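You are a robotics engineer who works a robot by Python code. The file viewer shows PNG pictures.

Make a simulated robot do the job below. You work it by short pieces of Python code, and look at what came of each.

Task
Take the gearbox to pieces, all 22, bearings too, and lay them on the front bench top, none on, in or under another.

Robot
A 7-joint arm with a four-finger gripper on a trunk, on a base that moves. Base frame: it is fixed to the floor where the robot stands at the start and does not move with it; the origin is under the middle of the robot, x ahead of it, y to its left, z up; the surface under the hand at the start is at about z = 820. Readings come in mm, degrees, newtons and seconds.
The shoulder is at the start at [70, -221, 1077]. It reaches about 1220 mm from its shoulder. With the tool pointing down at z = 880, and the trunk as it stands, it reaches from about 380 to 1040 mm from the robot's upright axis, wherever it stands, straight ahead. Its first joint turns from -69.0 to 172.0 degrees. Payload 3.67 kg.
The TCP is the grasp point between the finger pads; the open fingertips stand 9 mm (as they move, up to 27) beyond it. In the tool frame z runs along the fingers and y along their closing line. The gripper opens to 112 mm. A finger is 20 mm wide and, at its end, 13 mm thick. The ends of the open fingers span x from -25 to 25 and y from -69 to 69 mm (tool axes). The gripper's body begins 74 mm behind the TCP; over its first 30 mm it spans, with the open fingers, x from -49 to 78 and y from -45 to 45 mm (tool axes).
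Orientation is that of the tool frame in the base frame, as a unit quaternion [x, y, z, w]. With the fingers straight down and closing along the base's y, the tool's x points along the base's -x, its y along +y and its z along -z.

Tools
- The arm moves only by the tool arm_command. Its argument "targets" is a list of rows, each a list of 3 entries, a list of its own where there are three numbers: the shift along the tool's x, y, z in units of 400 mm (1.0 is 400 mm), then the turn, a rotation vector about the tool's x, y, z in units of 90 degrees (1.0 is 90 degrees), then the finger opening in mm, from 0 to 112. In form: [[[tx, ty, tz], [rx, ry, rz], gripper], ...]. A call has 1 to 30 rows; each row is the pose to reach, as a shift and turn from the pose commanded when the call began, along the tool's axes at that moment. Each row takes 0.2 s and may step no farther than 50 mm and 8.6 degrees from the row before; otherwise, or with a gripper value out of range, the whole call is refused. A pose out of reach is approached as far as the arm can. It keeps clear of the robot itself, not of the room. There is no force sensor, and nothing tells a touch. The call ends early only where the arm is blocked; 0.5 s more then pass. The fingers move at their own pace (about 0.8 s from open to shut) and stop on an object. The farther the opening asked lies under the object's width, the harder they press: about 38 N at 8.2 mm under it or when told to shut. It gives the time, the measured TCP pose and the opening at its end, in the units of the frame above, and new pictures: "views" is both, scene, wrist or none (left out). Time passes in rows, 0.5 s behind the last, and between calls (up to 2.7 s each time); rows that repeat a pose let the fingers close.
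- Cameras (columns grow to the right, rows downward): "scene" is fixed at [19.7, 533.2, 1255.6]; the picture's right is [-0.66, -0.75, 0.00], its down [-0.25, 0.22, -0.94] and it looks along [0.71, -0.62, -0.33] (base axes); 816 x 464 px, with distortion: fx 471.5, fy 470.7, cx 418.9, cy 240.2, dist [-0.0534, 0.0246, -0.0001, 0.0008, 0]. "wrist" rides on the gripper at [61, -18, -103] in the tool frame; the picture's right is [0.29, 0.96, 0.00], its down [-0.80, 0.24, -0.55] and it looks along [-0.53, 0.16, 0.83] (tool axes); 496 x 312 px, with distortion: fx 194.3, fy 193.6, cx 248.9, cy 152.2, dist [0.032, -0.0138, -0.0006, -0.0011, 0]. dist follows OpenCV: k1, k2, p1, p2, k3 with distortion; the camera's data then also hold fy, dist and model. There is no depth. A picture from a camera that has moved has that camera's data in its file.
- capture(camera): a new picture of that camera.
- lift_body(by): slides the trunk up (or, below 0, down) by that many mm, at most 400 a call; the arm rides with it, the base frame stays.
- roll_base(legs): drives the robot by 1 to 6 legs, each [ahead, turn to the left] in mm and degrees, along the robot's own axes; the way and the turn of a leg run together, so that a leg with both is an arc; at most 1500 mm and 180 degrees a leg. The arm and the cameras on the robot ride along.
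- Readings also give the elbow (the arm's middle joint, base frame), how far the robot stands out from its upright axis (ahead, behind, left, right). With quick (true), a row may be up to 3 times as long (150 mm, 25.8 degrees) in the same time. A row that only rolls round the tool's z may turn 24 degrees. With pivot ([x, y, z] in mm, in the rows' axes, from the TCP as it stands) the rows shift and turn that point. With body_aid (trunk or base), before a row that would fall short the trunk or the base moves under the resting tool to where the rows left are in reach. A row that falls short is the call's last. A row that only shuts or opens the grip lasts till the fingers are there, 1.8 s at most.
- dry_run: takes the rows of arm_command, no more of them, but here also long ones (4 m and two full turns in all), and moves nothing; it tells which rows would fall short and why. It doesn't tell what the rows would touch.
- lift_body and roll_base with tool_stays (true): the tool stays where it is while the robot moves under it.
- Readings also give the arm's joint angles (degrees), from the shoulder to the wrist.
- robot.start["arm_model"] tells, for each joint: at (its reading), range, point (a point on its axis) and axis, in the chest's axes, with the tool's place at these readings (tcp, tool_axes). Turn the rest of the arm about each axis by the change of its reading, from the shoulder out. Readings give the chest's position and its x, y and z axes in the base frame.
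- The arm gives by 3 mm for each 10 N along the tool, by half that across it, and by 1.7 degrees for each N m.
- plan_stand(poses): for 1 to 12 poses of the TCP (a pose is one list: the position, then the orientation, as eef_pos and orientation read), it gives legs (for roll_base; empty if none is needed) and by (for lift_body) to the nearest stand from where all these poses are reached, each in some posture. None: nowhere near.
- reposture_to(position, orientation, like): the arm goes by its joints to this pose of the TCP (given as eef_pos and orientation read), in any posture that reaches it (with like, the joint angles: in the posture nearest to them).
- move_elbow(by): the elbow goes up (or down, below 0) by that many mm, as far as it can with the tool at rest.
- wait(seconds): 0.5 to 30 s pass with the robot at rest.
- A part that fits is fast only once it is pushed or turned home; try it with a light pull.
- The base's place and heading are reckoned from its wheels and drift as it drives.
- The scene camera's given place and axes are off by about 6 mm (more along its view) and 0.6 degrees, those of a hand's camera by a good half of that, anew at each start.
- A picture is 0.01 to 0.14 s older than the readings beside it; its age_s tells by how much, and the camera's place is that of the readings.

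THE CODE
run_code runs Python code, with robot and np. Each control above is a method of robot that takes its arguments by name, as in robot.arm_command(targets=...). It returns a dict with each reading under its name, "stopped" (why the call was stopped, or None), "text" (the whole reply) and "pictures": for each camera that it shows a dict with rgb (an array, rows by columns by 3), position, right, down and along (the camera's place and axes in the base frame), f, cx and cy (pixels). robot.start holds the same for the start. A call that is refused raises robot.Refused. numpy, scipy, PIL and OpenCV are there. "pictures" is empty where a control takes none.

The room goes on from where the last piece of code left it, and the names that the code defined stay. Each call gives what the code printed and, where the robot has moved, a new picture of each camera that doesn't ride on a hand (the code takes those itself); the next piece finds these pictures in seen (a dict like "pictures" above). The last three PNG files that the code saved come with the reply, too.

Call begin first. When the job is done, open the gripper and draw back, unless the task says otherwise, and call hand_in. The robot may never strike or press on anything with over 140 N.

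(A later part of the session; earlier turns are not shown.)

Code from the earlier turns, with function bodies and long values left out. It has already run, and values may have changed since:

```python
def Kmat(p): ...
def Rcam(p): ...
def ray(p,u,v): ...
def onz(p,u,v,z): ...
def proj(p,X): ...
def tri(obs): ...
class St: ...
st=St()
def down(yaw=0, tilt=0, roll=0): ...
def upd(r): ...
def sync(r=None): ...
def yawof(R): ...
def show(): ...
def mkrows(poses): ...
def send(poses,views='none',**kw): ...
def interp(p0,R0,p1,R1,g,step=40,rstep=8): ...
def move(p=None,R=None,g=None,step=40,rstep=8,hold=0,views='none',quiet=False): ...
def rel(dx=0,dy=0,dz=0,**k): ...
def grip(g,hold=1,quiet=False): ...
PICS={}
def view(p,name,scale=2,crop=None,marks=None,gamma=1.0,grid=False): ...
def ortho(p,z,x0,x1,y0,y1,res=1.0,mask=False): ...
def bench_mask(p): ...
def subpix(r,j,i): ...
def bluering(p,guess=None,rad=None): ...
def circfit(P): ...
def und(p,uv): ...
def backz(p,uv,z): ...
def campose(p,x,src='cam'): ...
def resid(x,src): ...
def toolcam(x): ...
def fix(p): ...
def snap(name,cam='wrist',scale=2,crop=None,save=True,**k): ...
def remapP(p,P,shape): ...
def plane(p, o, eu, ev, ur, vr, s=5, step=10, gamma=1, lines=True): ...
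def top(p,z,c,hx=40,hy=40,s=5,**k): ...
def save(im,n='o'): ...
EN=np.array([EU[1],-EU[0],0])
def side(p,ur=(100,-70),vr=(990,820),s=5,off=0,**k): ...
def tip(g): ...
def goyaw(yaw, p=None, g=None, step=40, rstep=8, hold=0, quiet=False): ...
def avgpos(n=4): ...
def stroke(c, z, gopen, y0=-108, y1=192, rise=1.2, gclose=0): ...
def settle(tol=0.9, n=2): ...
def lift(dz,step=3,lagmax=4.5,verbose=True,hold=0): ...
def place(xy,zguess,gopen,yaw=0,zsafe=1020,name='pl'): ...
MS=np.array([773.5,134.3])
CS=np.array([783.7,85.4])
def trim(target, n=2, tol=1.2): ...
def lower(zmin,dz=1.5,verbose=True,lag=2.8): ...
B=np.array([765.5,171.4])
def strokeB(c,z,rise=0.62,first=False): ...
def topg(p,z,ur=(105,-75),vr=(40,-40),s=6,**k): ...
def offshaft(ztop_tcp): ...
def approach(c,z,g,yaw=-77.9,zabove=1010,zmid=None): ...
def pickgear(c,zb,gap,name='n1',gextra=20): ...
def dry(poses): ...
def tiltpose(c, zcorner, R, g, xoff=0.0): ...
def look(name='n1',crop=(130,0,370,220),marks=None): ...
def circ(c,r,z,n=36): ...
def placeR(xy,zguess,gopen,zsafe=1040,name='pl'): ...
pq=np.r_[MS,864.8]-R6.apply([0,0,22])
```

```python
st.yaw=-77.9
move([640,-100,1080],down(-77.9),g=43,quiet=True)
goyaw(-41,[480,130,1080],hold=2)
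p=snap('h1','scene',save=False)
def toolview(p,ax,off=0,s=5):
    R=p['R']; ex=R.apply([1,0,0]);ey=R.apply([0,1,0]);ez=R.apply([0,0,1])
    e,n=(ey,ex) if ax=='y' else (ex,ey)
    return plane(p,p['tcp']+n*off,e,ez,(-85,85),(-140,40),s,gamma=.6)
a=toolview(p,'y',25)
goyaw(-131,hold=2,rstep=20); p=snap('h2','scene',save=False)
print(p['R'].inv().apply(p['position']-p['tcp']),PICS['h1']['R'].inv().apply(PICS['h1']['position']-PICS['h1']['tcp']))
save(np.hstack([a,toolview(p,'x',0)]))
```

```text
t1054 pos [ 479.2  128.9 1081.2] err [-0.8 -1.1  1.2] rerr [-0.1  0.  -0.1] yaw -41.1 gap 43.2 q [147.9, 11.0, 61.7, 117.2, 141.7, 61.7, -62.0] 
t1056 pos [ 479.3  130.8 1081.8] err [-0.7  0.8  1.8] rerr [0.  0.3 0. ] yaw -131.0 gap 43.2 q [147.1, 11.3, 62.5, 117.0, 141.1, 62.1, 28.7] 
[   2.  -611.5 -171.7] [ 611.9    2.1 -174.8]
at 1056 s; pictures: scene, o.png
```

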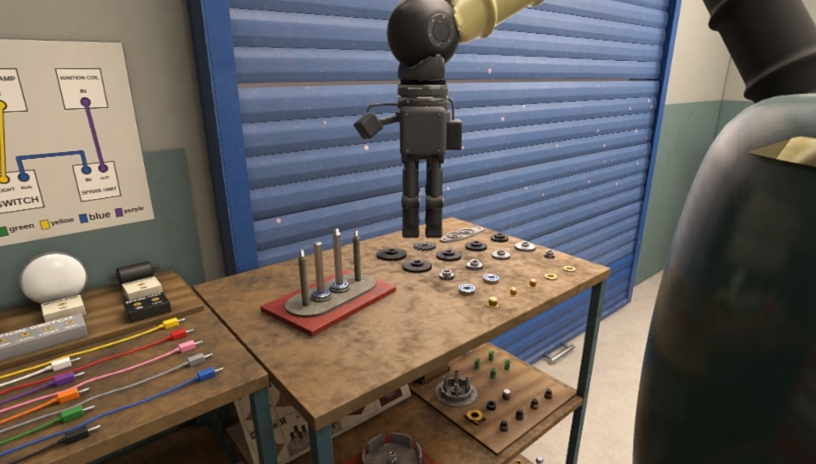

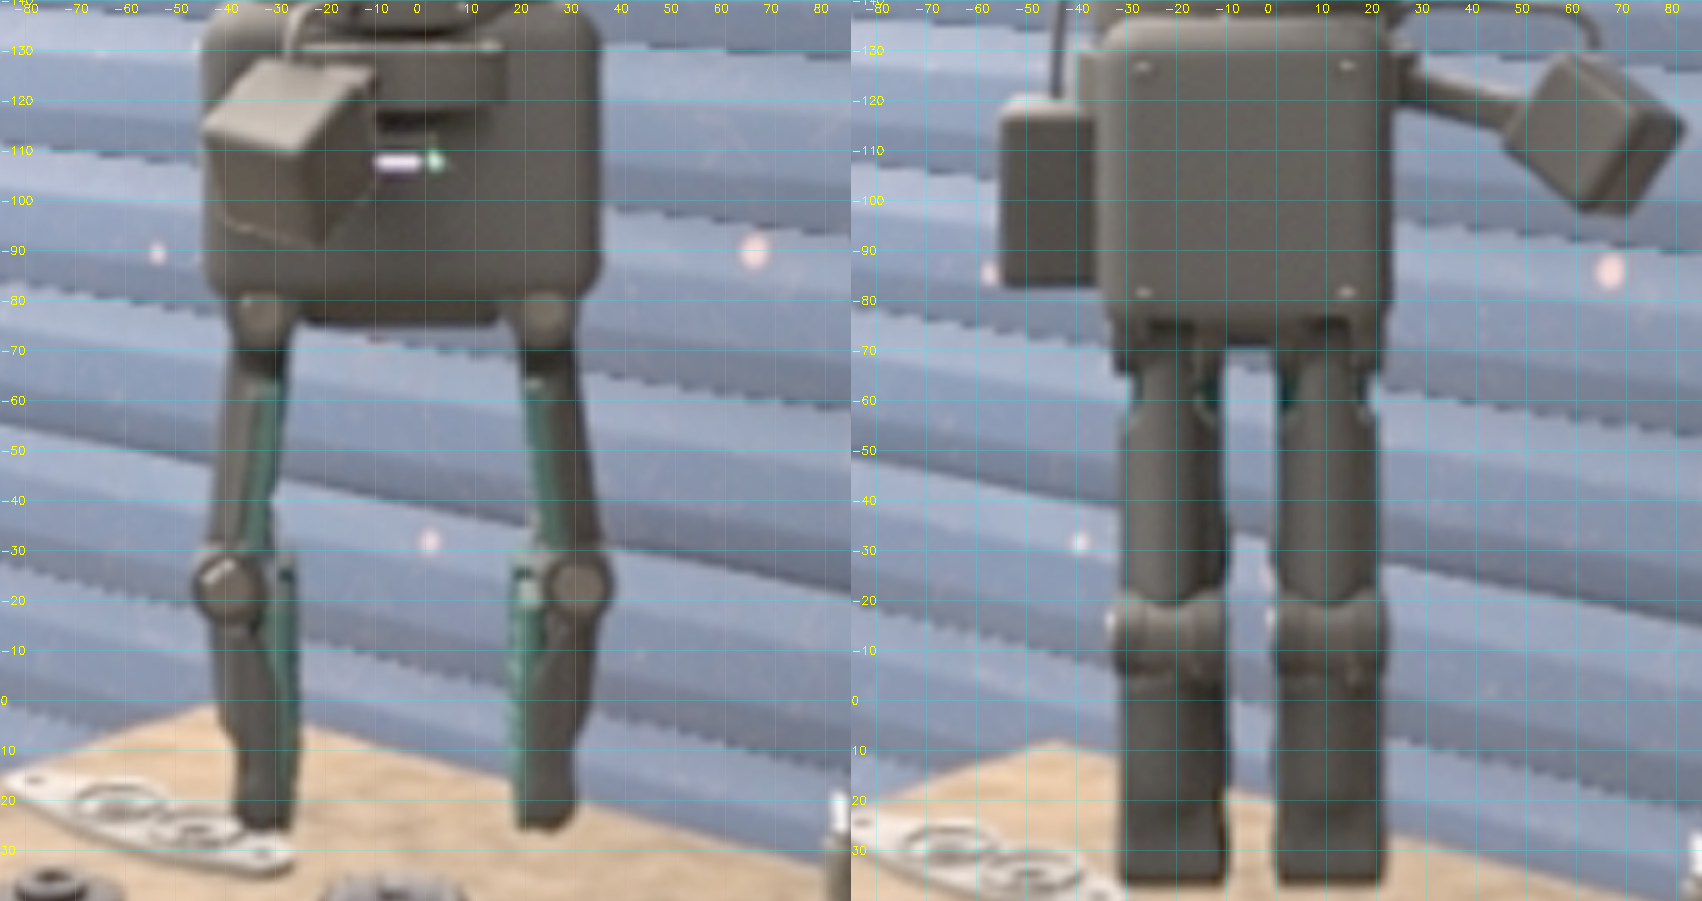

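```python
goyaw(12.1,[690,60,1060],hold=0)
RB=down(12.1,-55)
def tiltpose(c,zcorner,R,g):
    t=tip(g); low=R.apply([25,0,t]); pad=R.apply([25,0,t-2.0])
    return np.array([c[0]-pad[0],c[1]-pad[1],zcorner-low[2]])
pb=tiltpose(CS,844,RB,35); print(pb)
dry([(np.array([700,60,1020.]),RB,43),(pb+[0,0,45]-50*EN,RB,43),(pb+[0,0,20],RB,43),(pb,RB,43),(pb+[0,0,60],RB,43),(pb+[0,0,150],RB,43),(np.array([700,-200,1030]),down(-77.9,-55),43),(np.array([640,-290,1030]),down(-77.9,-55),43),(np.array([640,-290,860]),down(-77.9,-55),43)])
move([700,60,1020],RB,g=43,hold=0); move(pb+[0,0,40]-55*EN,step=20,hold=1); move(pb+[0,0,20],step=8,hold=1); move(pb+[0,0,10],step=5,hold=1)
look(marks=[circ(CS,17.5,850.5),circ(CS,21.5,843.5)])
```

```text
t1060 pos [ 687.7   60.6 1060.9] err [-2.3  0.6  0.9] rerr [-0.1  0.2 -0.2] yaw 11.9 gap 43.2 q [116.5, 22.5, 79.7, 98.1, 114.3, 87.2, -119.2] 
[777.9  84.1 879.8]
every row is in reach
t1062 pos [ 698.8   60.3 1022.4] err [-1.2  0.3  2.4] rerr [ 0.1  0.3 -0.1] yaw 12.0 gap 43.2 q [119.4, 27.8, 69.4, 126.1, 49.8, 69.8, -80.0] 
t1064 pos [722.8  73.4 923.6] err [-1.3  0.8  3.8] rerr [ 0.1  0.4 -0.1] yaw 12.0 gap 43.2 q [111.2, 24.4, 64.6, 123.0, 38.8, 69.3, -74.9] 
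t1065 pos [776.3  85.4 902. ] err [-1.6  1.3  2.2] rerr [-0.   0.4 -0.2] yaw 11.9 gap 43.2 q [108.8, 22.4, 63.5, 115.6, 37.7, 64.8, -77.0] 
t1066 pos [777.4  85.1 890.3] err [-0.5  1.   0.5] rerr [ 0.1  0.4 -0.1] yaw 12.0 gap 43.2 q [107.7, 22.5, 63.5, 115.5, 36.6, 65.1, -76.9]
at 1066 s; pictures: scene, n1.png
```

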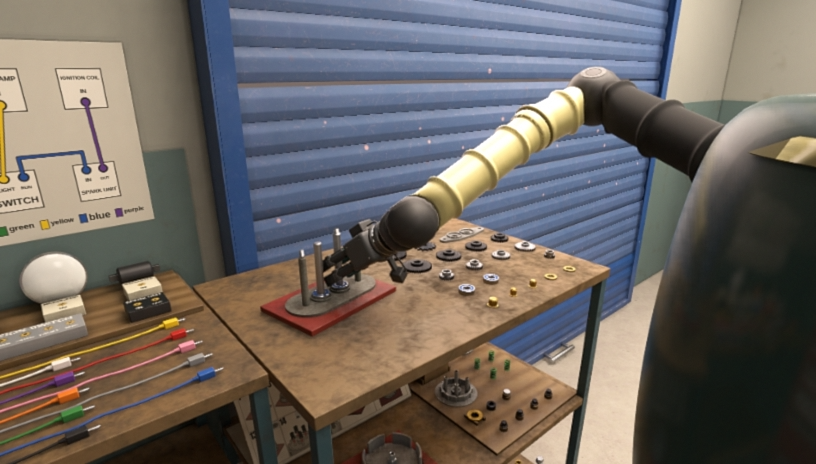

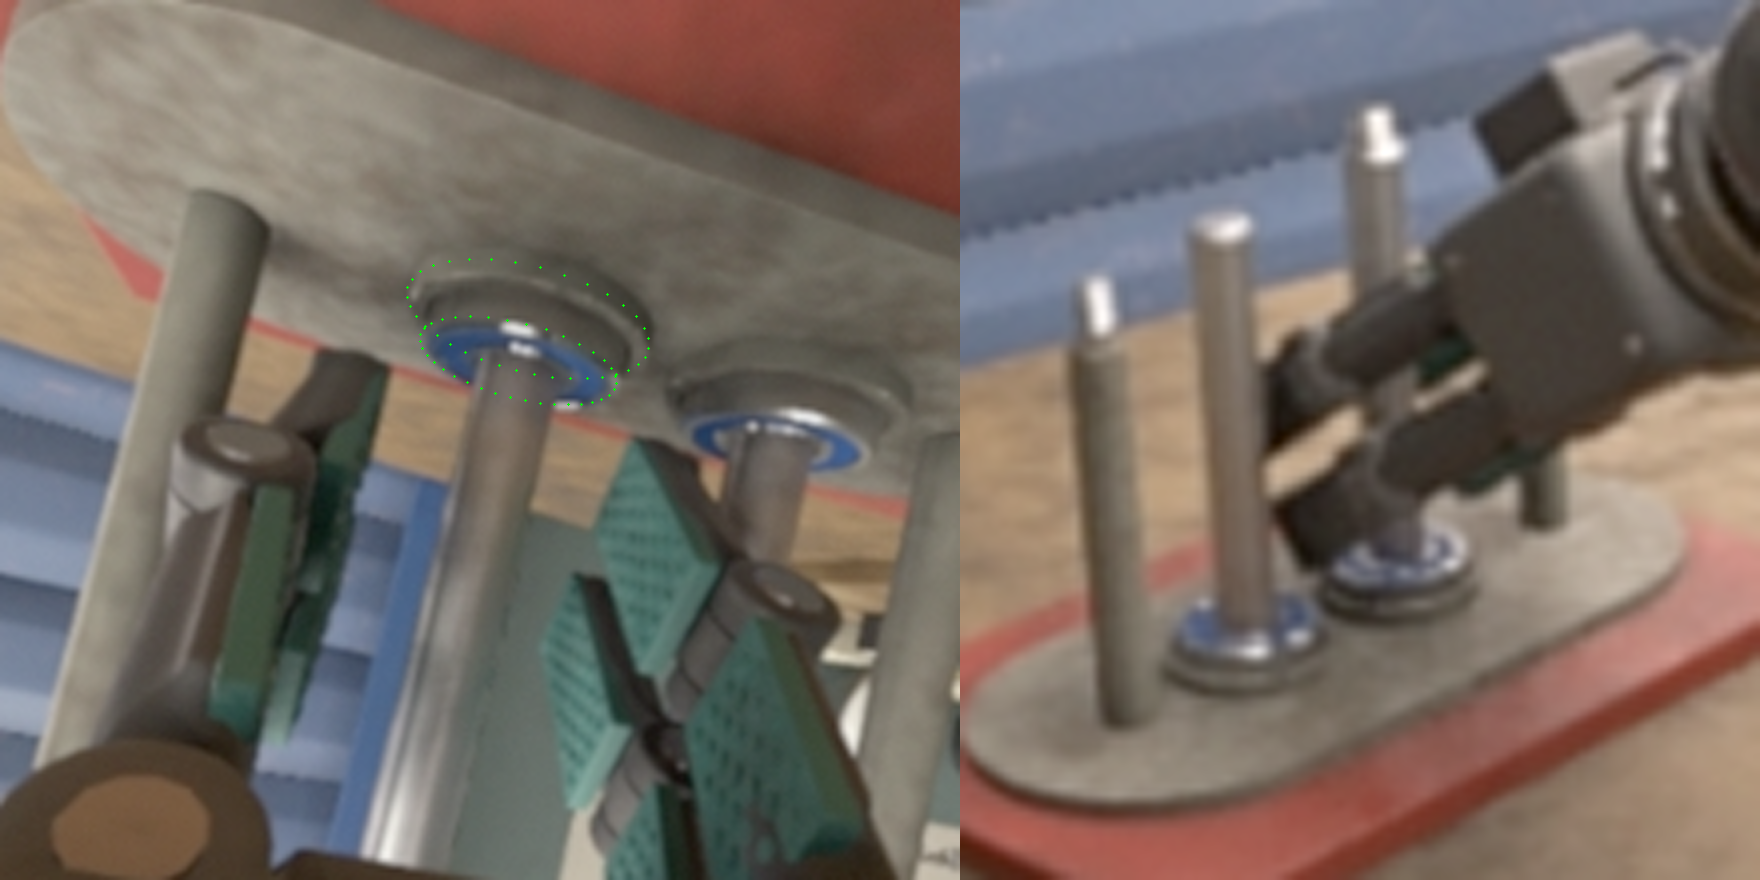

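```python
move(pb+[0,0,25],step=6,quiet=True); move(pb+[0,0,45]-60*EN,step=12,quiet=True); move([710,70,1040],step=30,quiet=True)
RL=down(-77.9,-55); pl=tiltpose(MS,844,RL,35); print(pl)
dry([(np.array([740,120,1040.]),down(-30,-55),44),(pl+[0,0,160],RL,44),(pl+[0,0,60],RL,44),(pl,RL,44),(pl+[0,0,150],RL,44),(np.array([640,-290,1030]),RL,43),(np.array([640,-290,860]),RL,43)])
```

```text
[772.2 140.1 879.8]
every row is in reach
at 1070 s; pictures: scene
```

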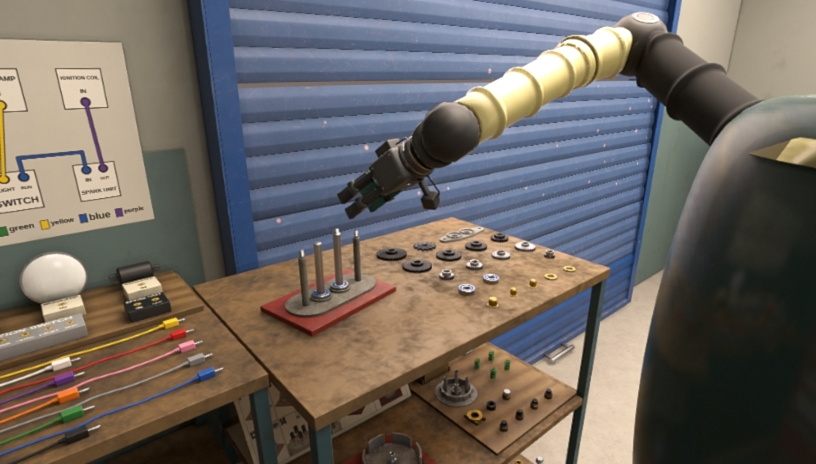

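```python
move([740,120,1045],down(-30,-55),g=44,step=25,rstep=6,quiet=True); move(pl+[0,0,160],RL,step=25,rstep=6,hold=2); print(st.last['elbow'])
move(pl+[0,0,90],step=12,hold=1); 
look('n1',marks=[circ(MS,17.5,850.5),circ(B,7,935),circ(B,4,951),circ(MS,6,955)])
```

```text
t1075 pos [ 771.7  142.  1042.3] err [-0.5  1.9  2.5] rerr [-0.   0.  -0.1] yaw -78.0 gap 43.2 q [123.8, -14.3, 52.0, 70.1, 106.8, 109.8, -39.7] 
[496.5, -63.8, 1329.8]
t1076 pos [769.6 142.6 971.9] err [-2.6  2.5  2.1] rerr [-0.1 -0.  -0.3] yaw -78.2 gap 43.2 q [119.5, -15.3, 50.3, 71.2, 105.7, 107.2, -35.6]
at 1076 s; pictures: scene, n1.png
```

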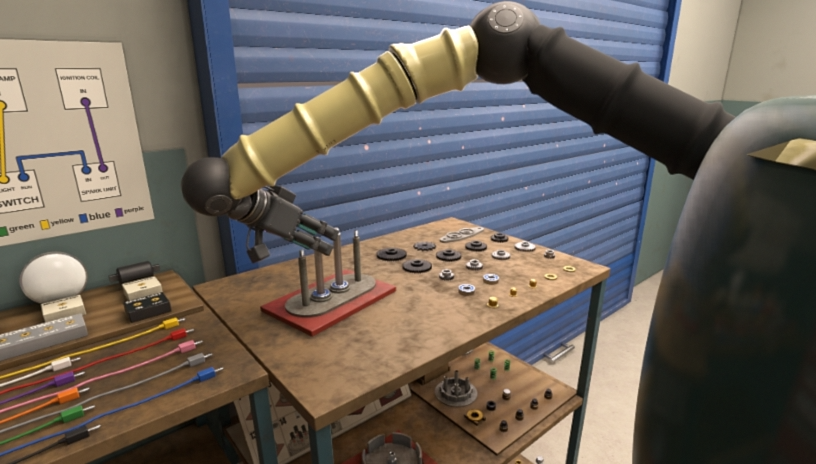

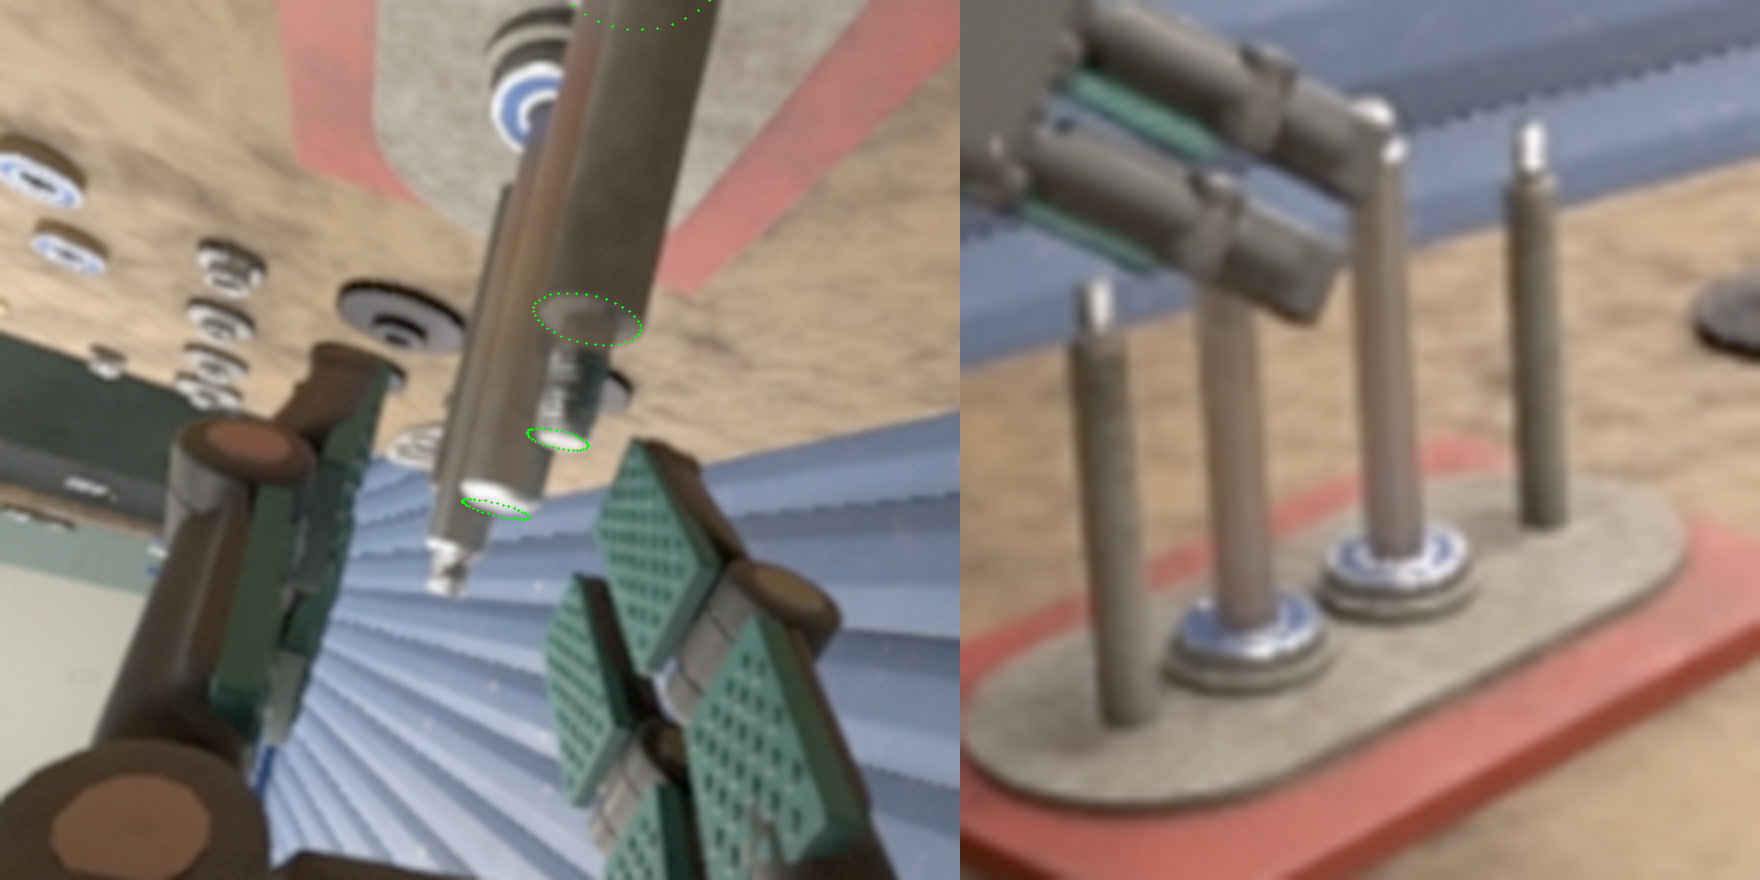

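```python
def descend(p,z,dz=8):
    es=[]
    while st.p[2]>z+1e-6:
        move([p[0],p[1],max(z,st.p[2]-dz)],quiet=True); es.append(st.mp-st.p)
        if es[-1][2]>5: print('blocked',es); return None
    es=np.array(es); print(es.T); return es
es=descend(pl,pl[2]+10); show()
look('n1',marks=[circ(MS,17.5,850.5)])
```

```text
[[-1.7 -0.4 -0.4  0.7 -0.9 -0.8  0.1  0.7 -0.8  0.2]
 [ 2.2  1.6  1.4  1.1  1.3  1.6  1.6  1.1  3.2  2.1]
 [ 0.7  1.3  0.9  1.6  1.3  1.6  1.2  1.2  1.2  2.9]]
t1082 pos [772.4 142.2 892.7] err [0.2 2.1 2.9] rerr [-0.2  0.  -0.2] yaw -78.1 gap 43.2 q [113.9, -16.5, 47.7, 70.8, 103.9, 104.2, -32.1]
at 1082 s; pictures: scene, n1.png
```

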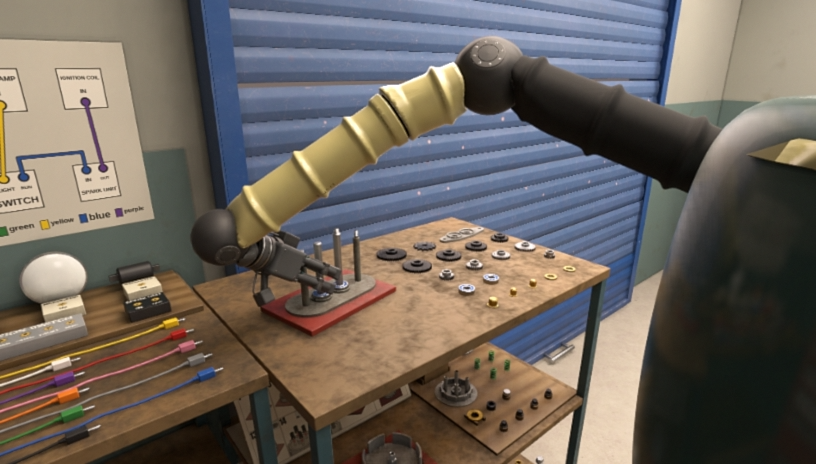

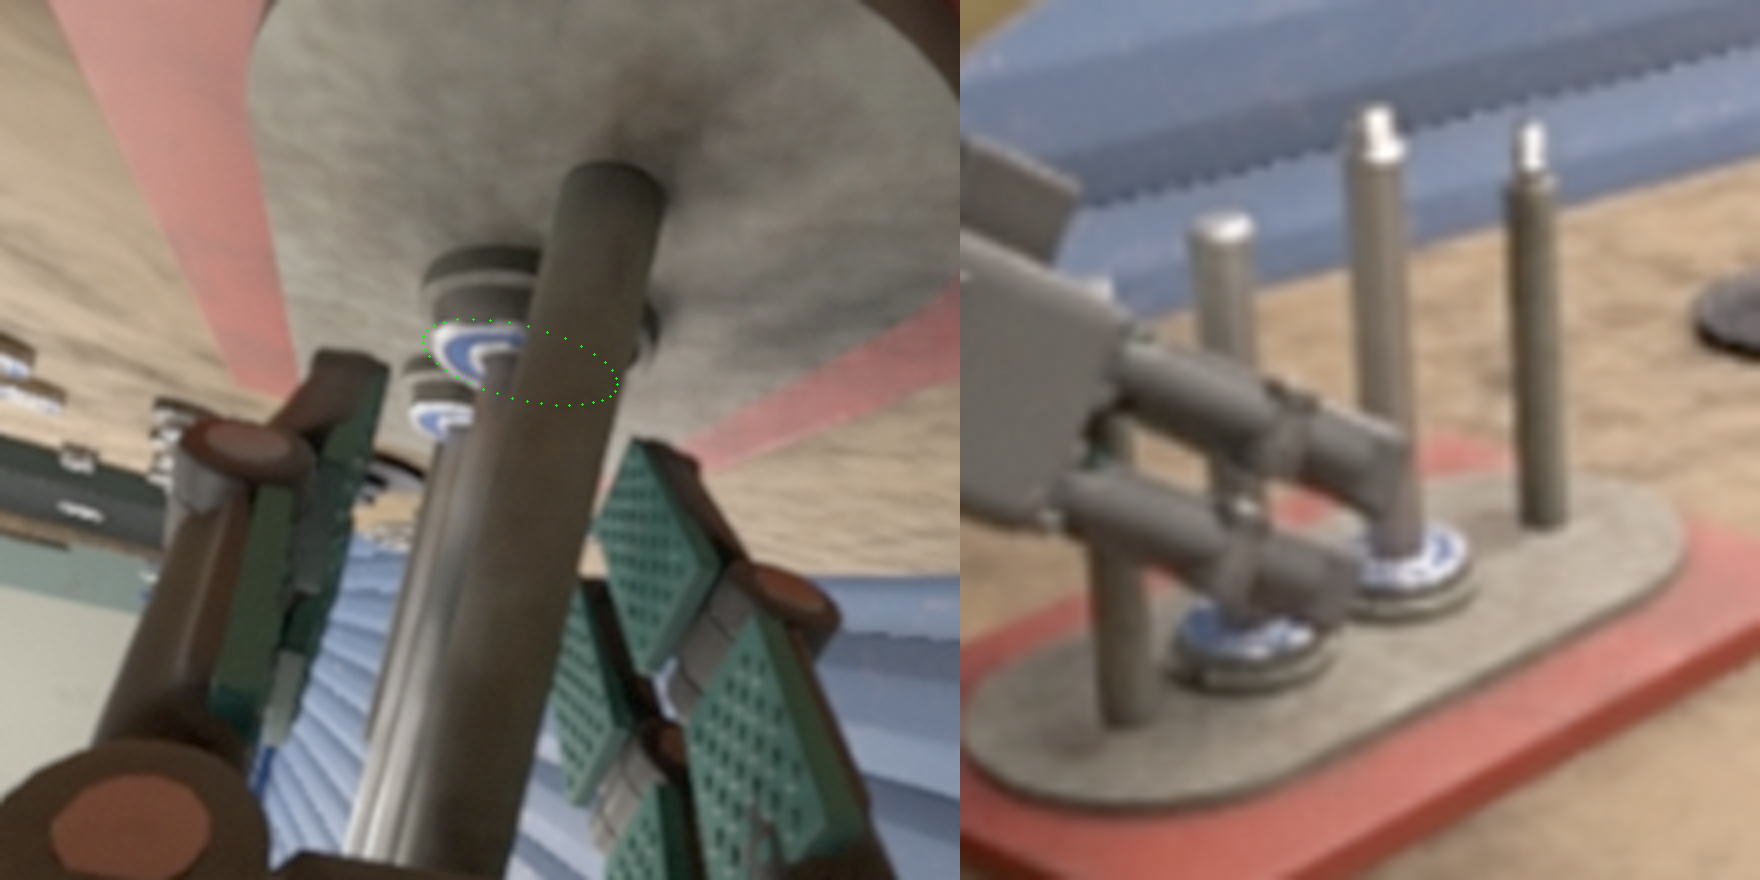

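```python
move(pl+[0.4,-1.5,6],g=40,hold=2); zc=lower(873,dz=1.2); print(zc)
if zc is not None and zc<883:
    move([*st.p[:2],zc-0.8],hold=1); grip(22,2); look('n1')
    ok=lift(12,step=2,lagmax=4); look('n2')
```

```text
t1083 pos [770.3 138.9 887.2] err [-2.3  0.3  1.4] rerr [-0.2  0.  -0.2] yaw -78.1 gap 40.6 q [113.8, -16.6, 47.0, 71.1, 104.2, 103.5, -31.8] 
contact [[885.8 884.6 883.4 882.2 881.  879.8 878.6 877.4 876.2]
 [887.2 886.1 884.1 884.4 881.5 881.5 881.  880.5 880.4]]
880.4
t1088 pos [771.8 139.4 880.4] err [-0.8  0.8  0.8] rerr [-0.1 -0.  -0.3] yaw -78.2 gap 40.9 q [113.2, -16.8, 46.8, 70.7, 103.9, 103.3, -31.7] 
t1089 pos [772.1 139.9 881. ] err [-0.5  1.3  1.4] rerr [-0.  -0.1 -0. ] yaw -77.9 gap 34.8 q [113.3, -16.8, 46.8, 70.7, 103.9, 103.2, -31.7] 
[[881.6 883.6 885.6 887.6 889.6 891.6]
 [ -0.6  -2.6   2.1   0.9   0.3   0.6]
 [ -0.5  -0.5  -0.2  -1.2  -0.5   0.2]
 [  1.2   1.2   0.6   1.6   0.7   1. ]
 [ 34.8  34.8  34.8  34.8  34.8  34.8]]
at 1092 s; pictures: scene, n1.png, n2.png
```

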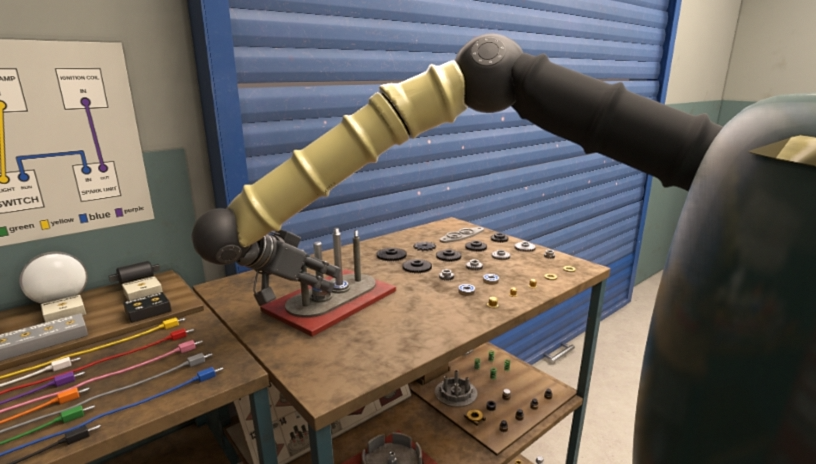

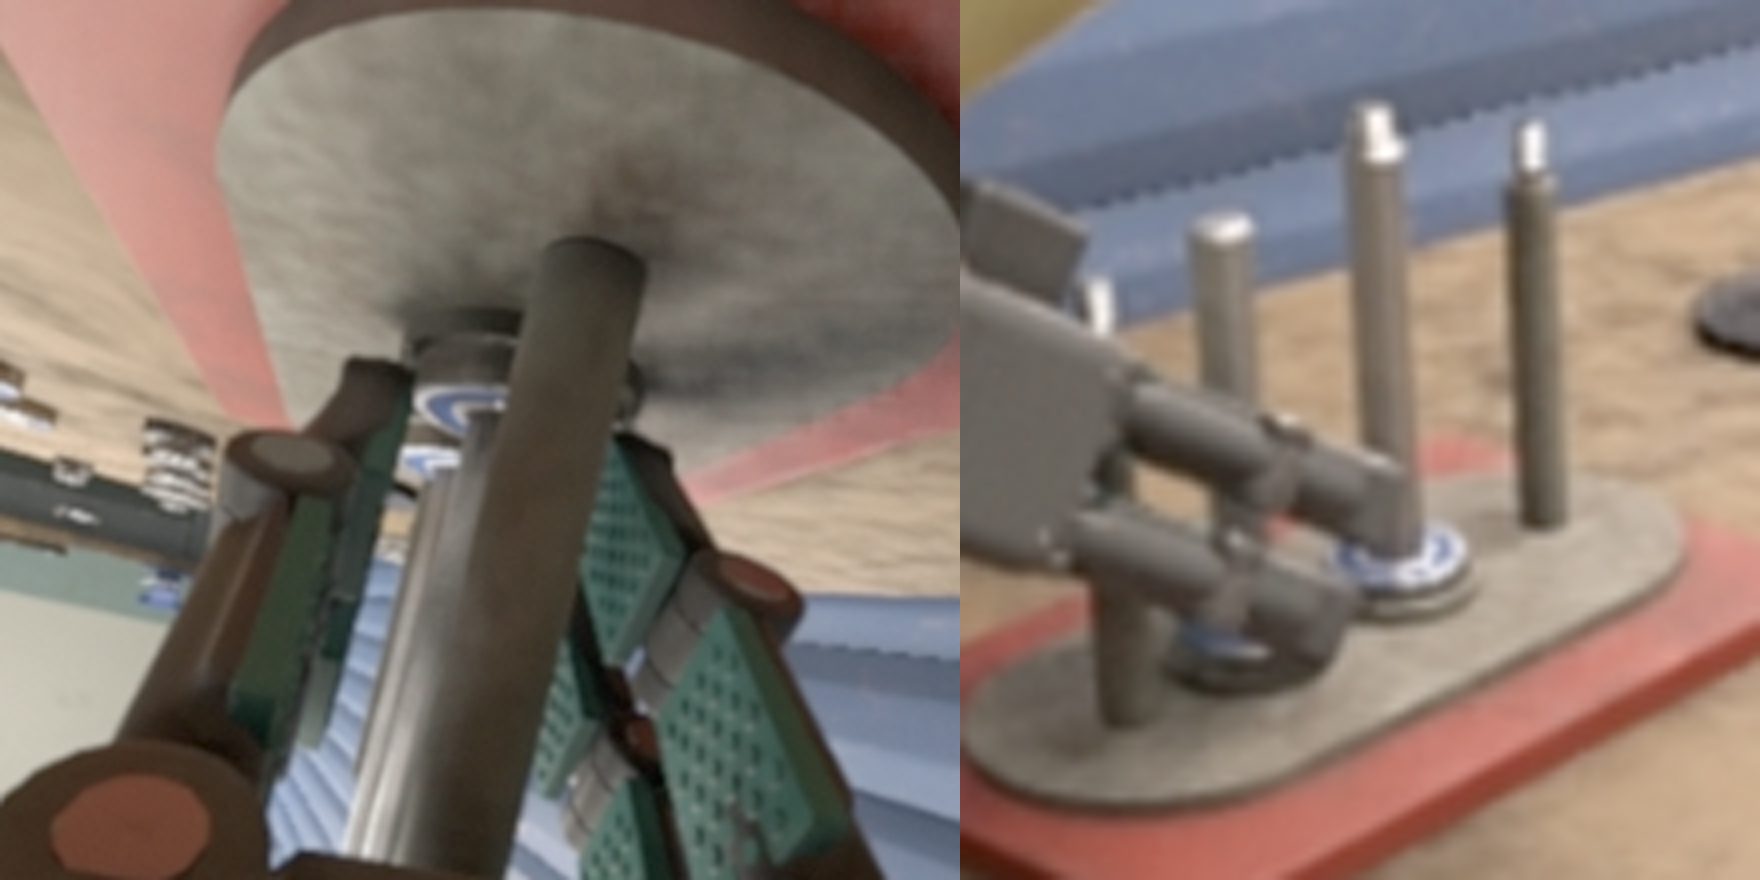

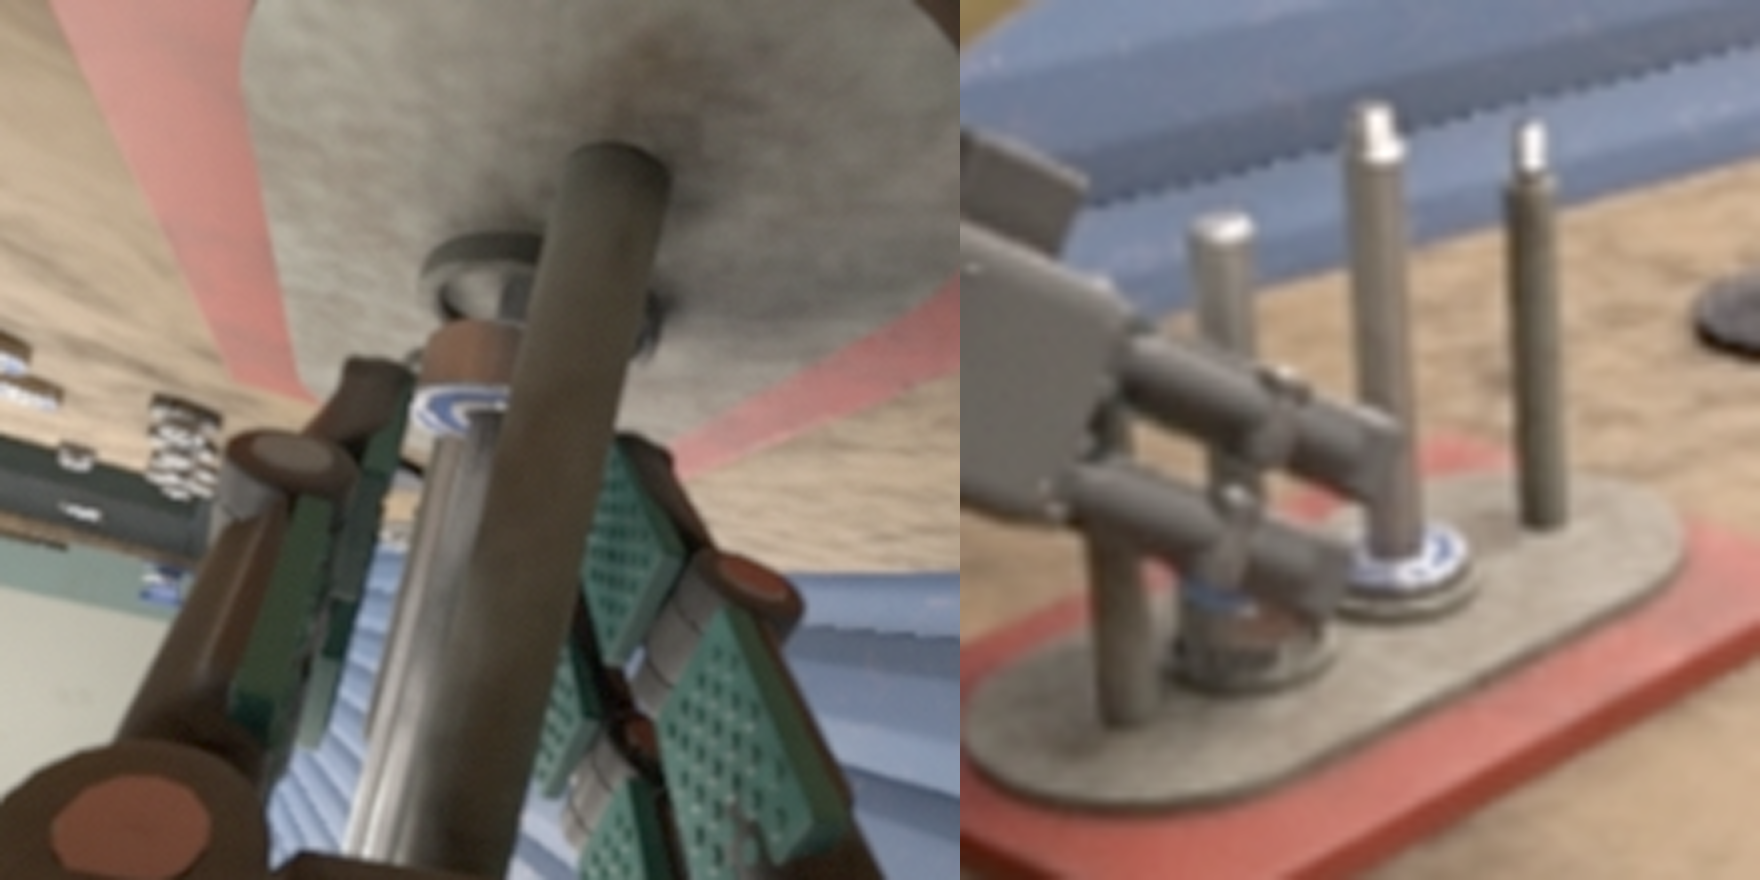

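```python
if offshaft(1010):
    print(st.gap); snap('n1',scale=4,crop=(130,20,370,200),gamma=.7); placeR((637,-355),861.3,46,zsafe=1045)
show()
```

```text
34.8
t1118 pos [ 636.2 -355.5  866.3] err [-0.8 -0.5  1. ] rerr [-0.  -0.  -0.2] yaw -78.1 gap 34.8 q [133.0, 23.8, 22.4, 124.0, 80.5, 84.3, -20.2] 
contact [[865.3 863.8 862.3 860.8 859.3 857.8]
 [866.3 865.3 863.8 861.8 861.8 861.8]]
gap before release 34.8 34.8
t1125 pos [ 636.4 -355.8 1047. ] err [-0.6 -0.8  2. ] rerr [ 0.1 -0.1  0. ] yaw -77.9 gap 46.2 q [150.9, 27.4, 25.4, 123.7, 90.1, 89.8, -37.2]
at 1125 s; pictures: scene, n1.png, pl.png
```

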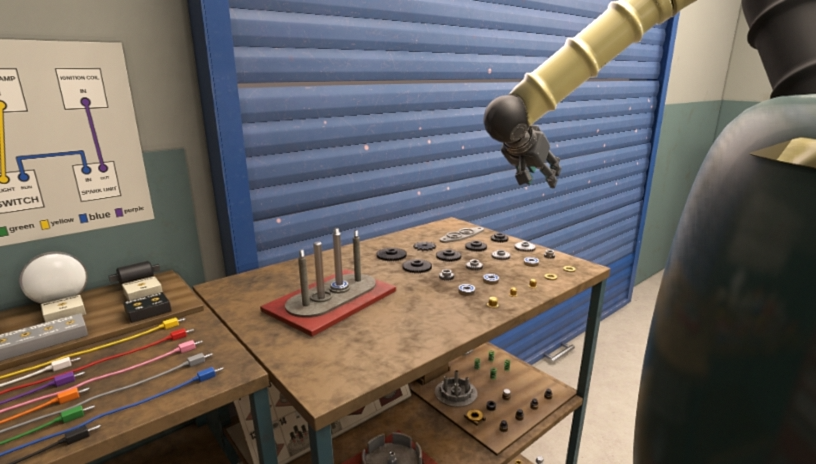

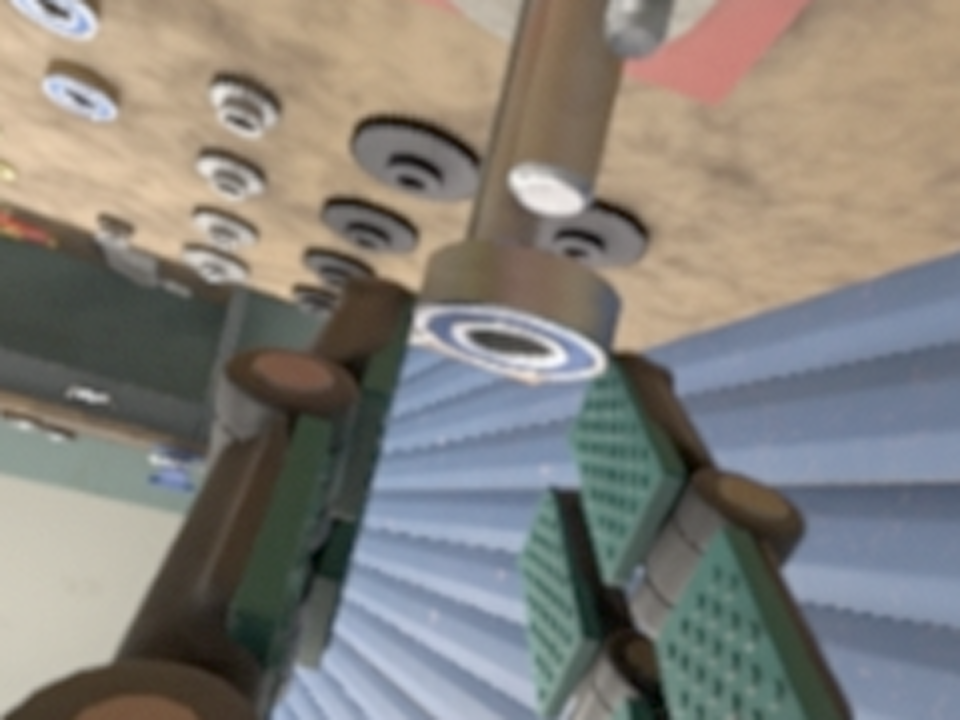

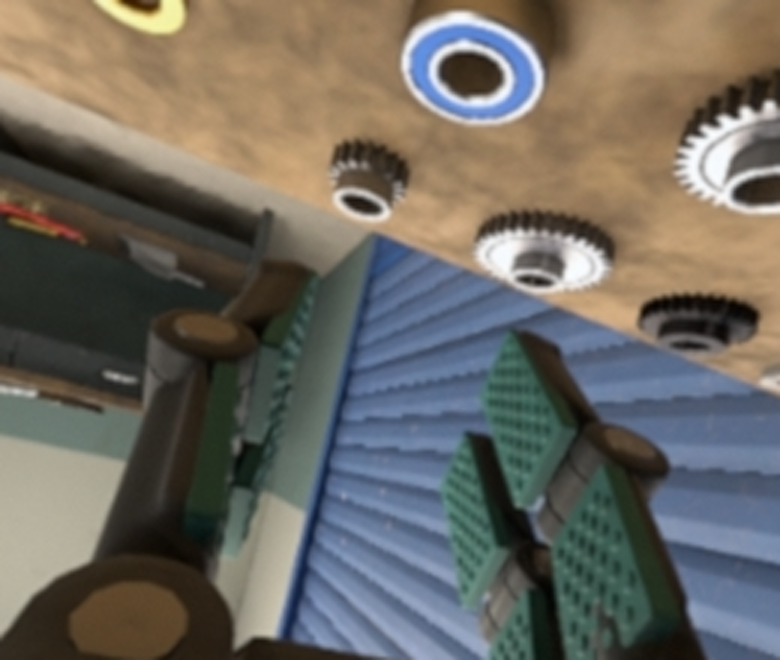

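```python
move([700,-150,1045],down(-30,-55),g=42,step=30,rstep=6,quiet=True); move([700,60,1030],RB,step=30,rstep=6,hold=0)
move(pb+[0,0,40]-55*EN,step=20,hold=1); move(pb+[0,0,30],step=8,hold=1); es=descend(pb,pb[2]+10,dz=5)
e=es.mean(0)
move(pb+[-0.7*e[0],-0.7*e[1],6],g=41,hold=2); zc=lower(873,dz=1.2); print(zc)
if zc is not None and zc<883:
    move([*st.p[:2],zc-0.6],hold=1); grip(22,2)
    ok=lift(12,step=2,lagmax=4)
look('n2')
```

```text
t1130 pos [ 701.8   59.8 1031.5] err [ 1.8 -0.2  1.5] rerr [ 0.1 -0.1  0.1] yaw 12.2 gap 42.4 q [140.3, 16.4, 48.3, 126.0, 51.7, 51.1, -63.3] 
t1131 pos [725.1  73.2 919.7] err [ 1.   0.6 -0.1] rerr [ 0.1 -0.1  0.1] yaw 12.2 gap 42.4 q [128.5, 12.7, 45.7, 123.0, 39.1, 55.4, -55.5] 
t1133 pos [778.3  82.4 911.5] err [ 0.4 -1.7  1.7] rerr [ 0.1 -0.1  0.1] yaw 12.2 gap 42.4 q [126.3, 11.3, 44.7, 115.8, 39.5, 51.2, -58.2] 
[[-1.3  0.  -0.5 -0.9]
 [ 0.6  1.1  1.2 -0.3]
 [ 2.3  1.8 -0.   1.3]]
t1136 pos [778.8  85.2 887.2] err [0.5 1.5 1.4] rerr [0.2 0.  0. ] yaw 12.1 gap 41.0 q [123.8, 11.0, 44.4, 115.3, 37.0, 52.2, -56.9] 
contact [[885.8 884.6 883.4 882.2 881.  879.8 878.6 877.4]
 [887.2 885.9 885.5 883.3 883.2 880.7 880.6 880.5]]
880.5
t1140 pos [777.4  84.2 880.6] err [-0.9  0.5  0.7] rerr [ 0.2 -0.2 -0.2] yaw 11.9 gap 40.8 q [123.2, 10.8, 44.2, 115.3, 36.2, 52.7, -56.2] 
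t1141 pos [777.8  84.6 881.2] err [-0.5  0.9  1.3] rerr [ 0.2 -0.2 -0.1] yaw 12.0 gap 34.7 q [123.2, 10.8, 44.2, 115.4, 36.2, 52.7, -56.2] 
[[881.9 883.9 885.9 887.9 889.9 891.9]
 [ -0.7  -2.7   1.9   0.9  -0.4   1.1]
 [ -0.4  -0.4  -1.7  -1.5  -1.6  -0.9]
 [  0.9   0.9   0.4  -0.2  -0.1   0.3]
 [ 34.7  34.7  34.7  34.7  34.7  34.7]]
at 1144 s; pictures: scene, n2.png
```

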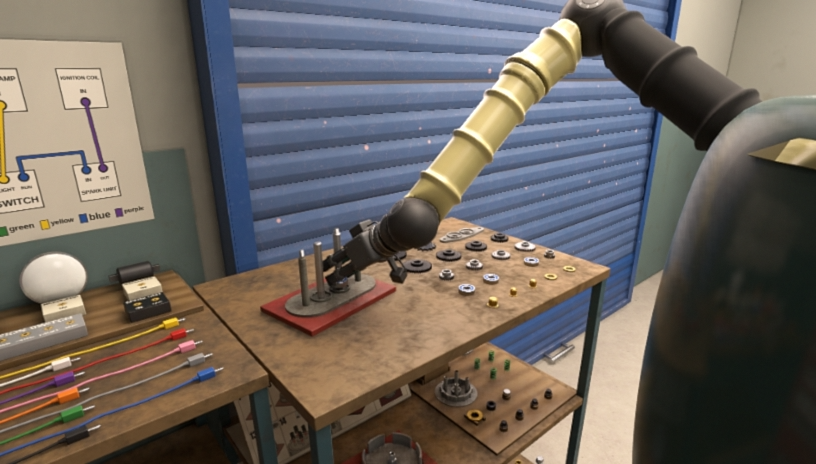

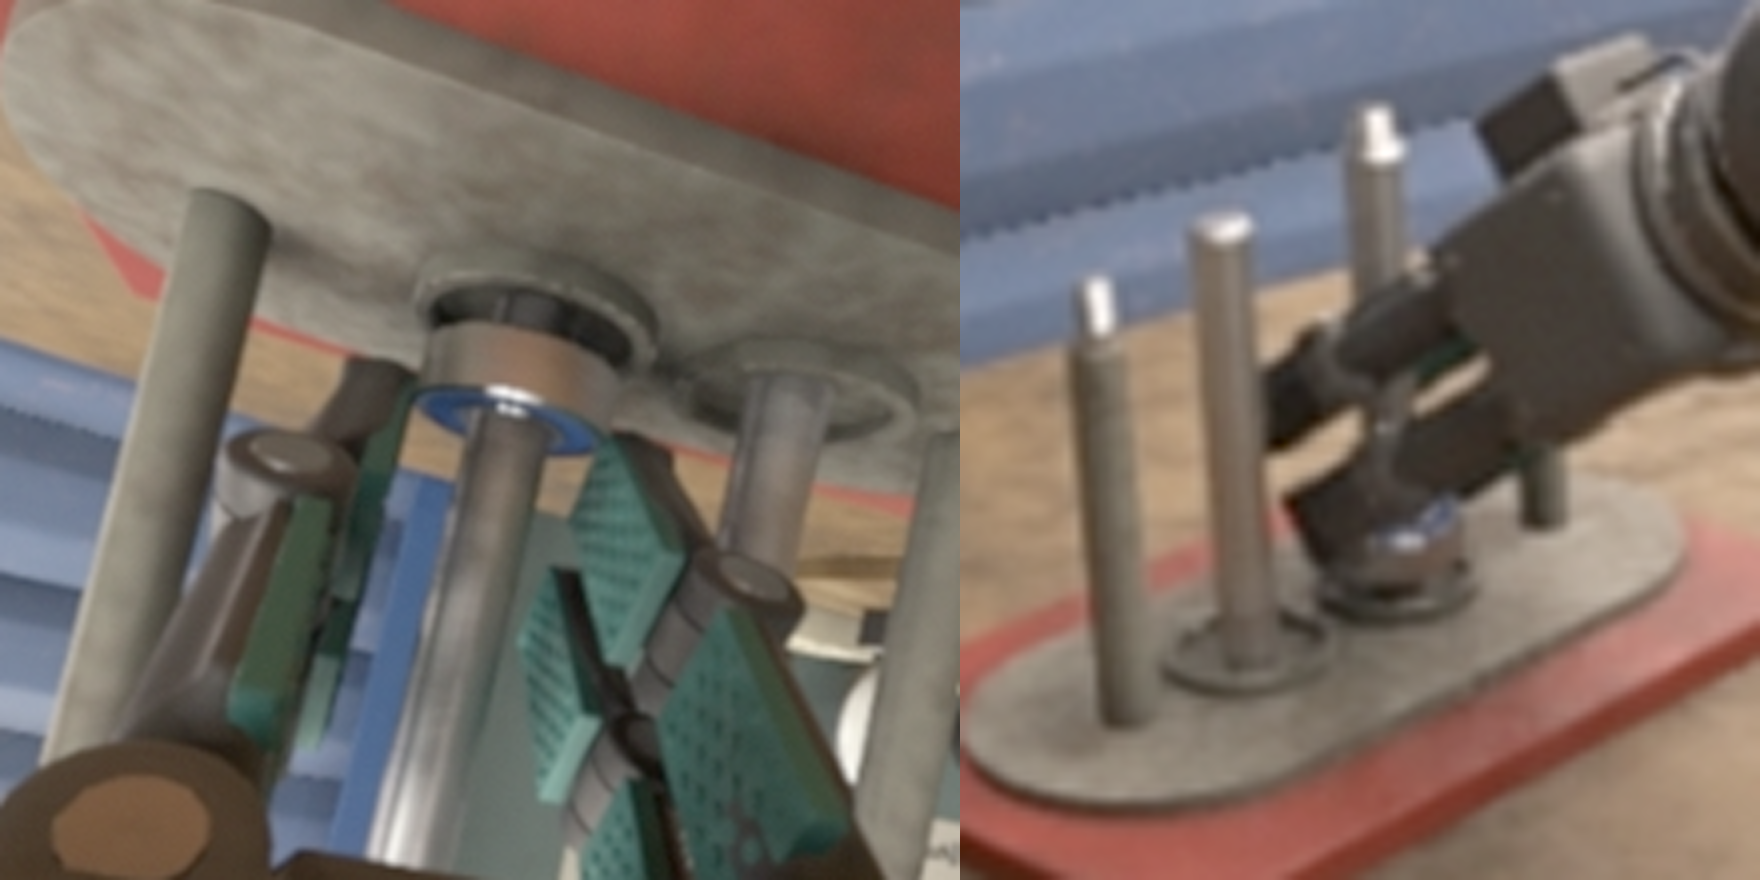

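```python
if offshaft(1028):
    print(st.gap); move([*st.p[:2],1045],step=10,quiet=True); move([700,-150,1045],down(-30,-55),step=20,rstep=5,quiet=True); move([637,-280,1045],RL,step=20,rstep=5,hold=1)
    placeR((636,-280),861.5,46,zsafe=1045)
show()
```

```text
34.7
t1170 pos [ 636.7 -279.  1045.8] err [-0.3  1.   0.8] rerr [ 0. -0. -0.] yaw -77.9 gap 34.7 q [148.9, 19.0, 29.7, 121.8, 97.6, 89.0, -33.6] 
t1174 pos [ 634.7 -281.3  867.3] err [-1.3 -1.3  1.8] rerr [ 0. -0. -0.] yaw -77.9 gap 34.7 q [132.4, 14.7, 25.7, 122.5, 88.6, 82.5, -17.3] 
contact [[865.5 864.  862.5 861.  859.5]
 [867.3 866.7 864.1 863.6 863.4]]
gap before release 34.7 34.7
t1180 pos [ 635.3 -280.1 1045.6] err [-0.7 -0.1  0.6] rerr [0.4 0.1 0.1] yaw -77.8 gap 46.1 q [148.8, 19.4, 29.7, 122.3, 97.3, 89.0, -33.3]
at 1180 s; pictures: scene, pl.png
```

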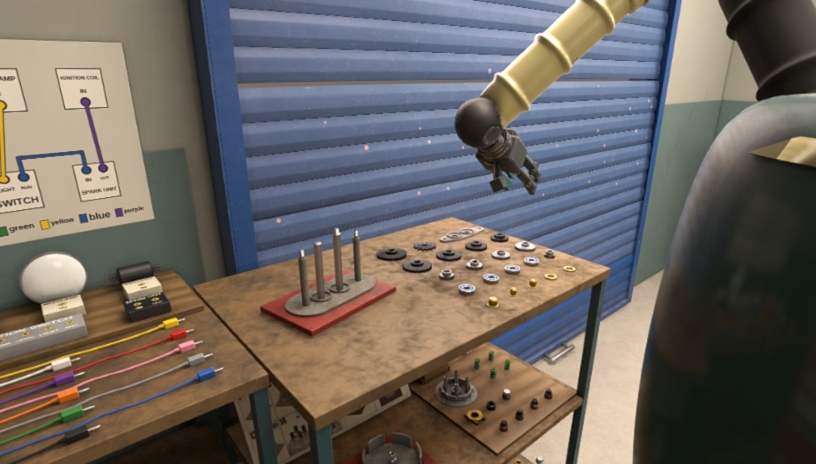

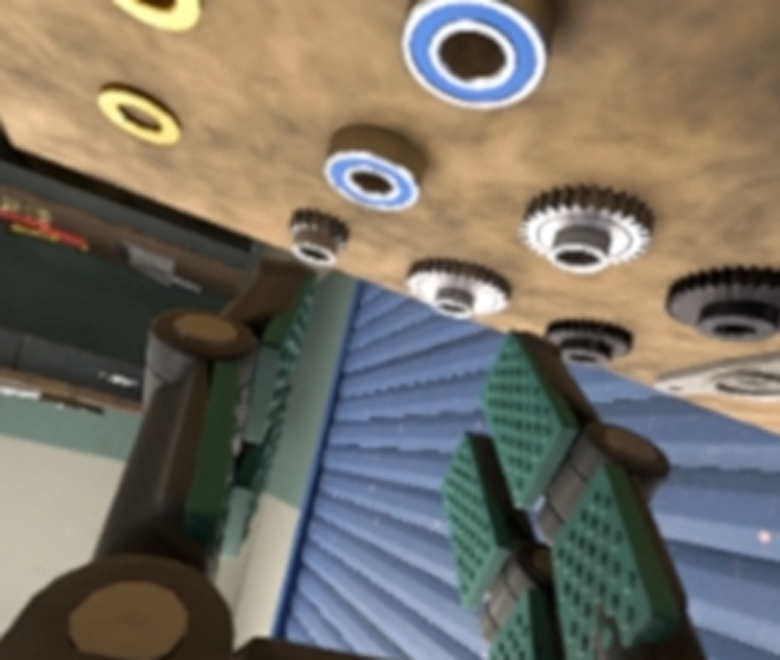

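```python
move([650,-150,1050],down(-30,-35),g=112,quiet=True); move([690,70,1020],down(12,-20),quiet=True)
move([715,85,930],down(12,-20),step=20,hold=2); snap('b1',scale=4,crop=(110,0,400,230),gamma=.8)
move([700,85,875],down(12,-50),step=12,hold=2); snap('b2',scale=4,crop=(90,0,420,230),gamma=.8)
move([690,85,950],down(12,-40),quiet=True); move([700,85,1030],down(12,0),quiet=True); st.yaw=12
move([820,105,1010],down(12,12),hold=2); snap('b3',scale=4,crop=(110,0,400,230),gamma=.8)
```

```text
t1185 pos [713.7  84.4 933.5] err [-1.3 -0.6  3.5] rerr [-0.1 -0.1 -0.1] yaw 11.9 gap 111.7 q [125.8, 15.9, 56.1, 108.8, 97.0, 53.8, -105.1] 
t1187 pos [699.1  84.7 876.9] err [-0.9 -0.3  1.9] rerr [ 0.1  0.3 -0.1] yaw 11.9 gap 111.7 q [122.7, 13.2, 49.2, 123.4, 42.4, 58.4, -59.0] 
t1192 pos [ 819.9  103.  1012.3] err [-0.1 -2.   2.3] rerr [ 0.2 -0.2 -0.1] yaw 11.9 gap 111.7 q [116.0, 5.8, 62.7, 67.0, 131.2, 89.1, -140.9]
at 1192 s; pictures: scene, b1.png, b2.png, b3.png
```

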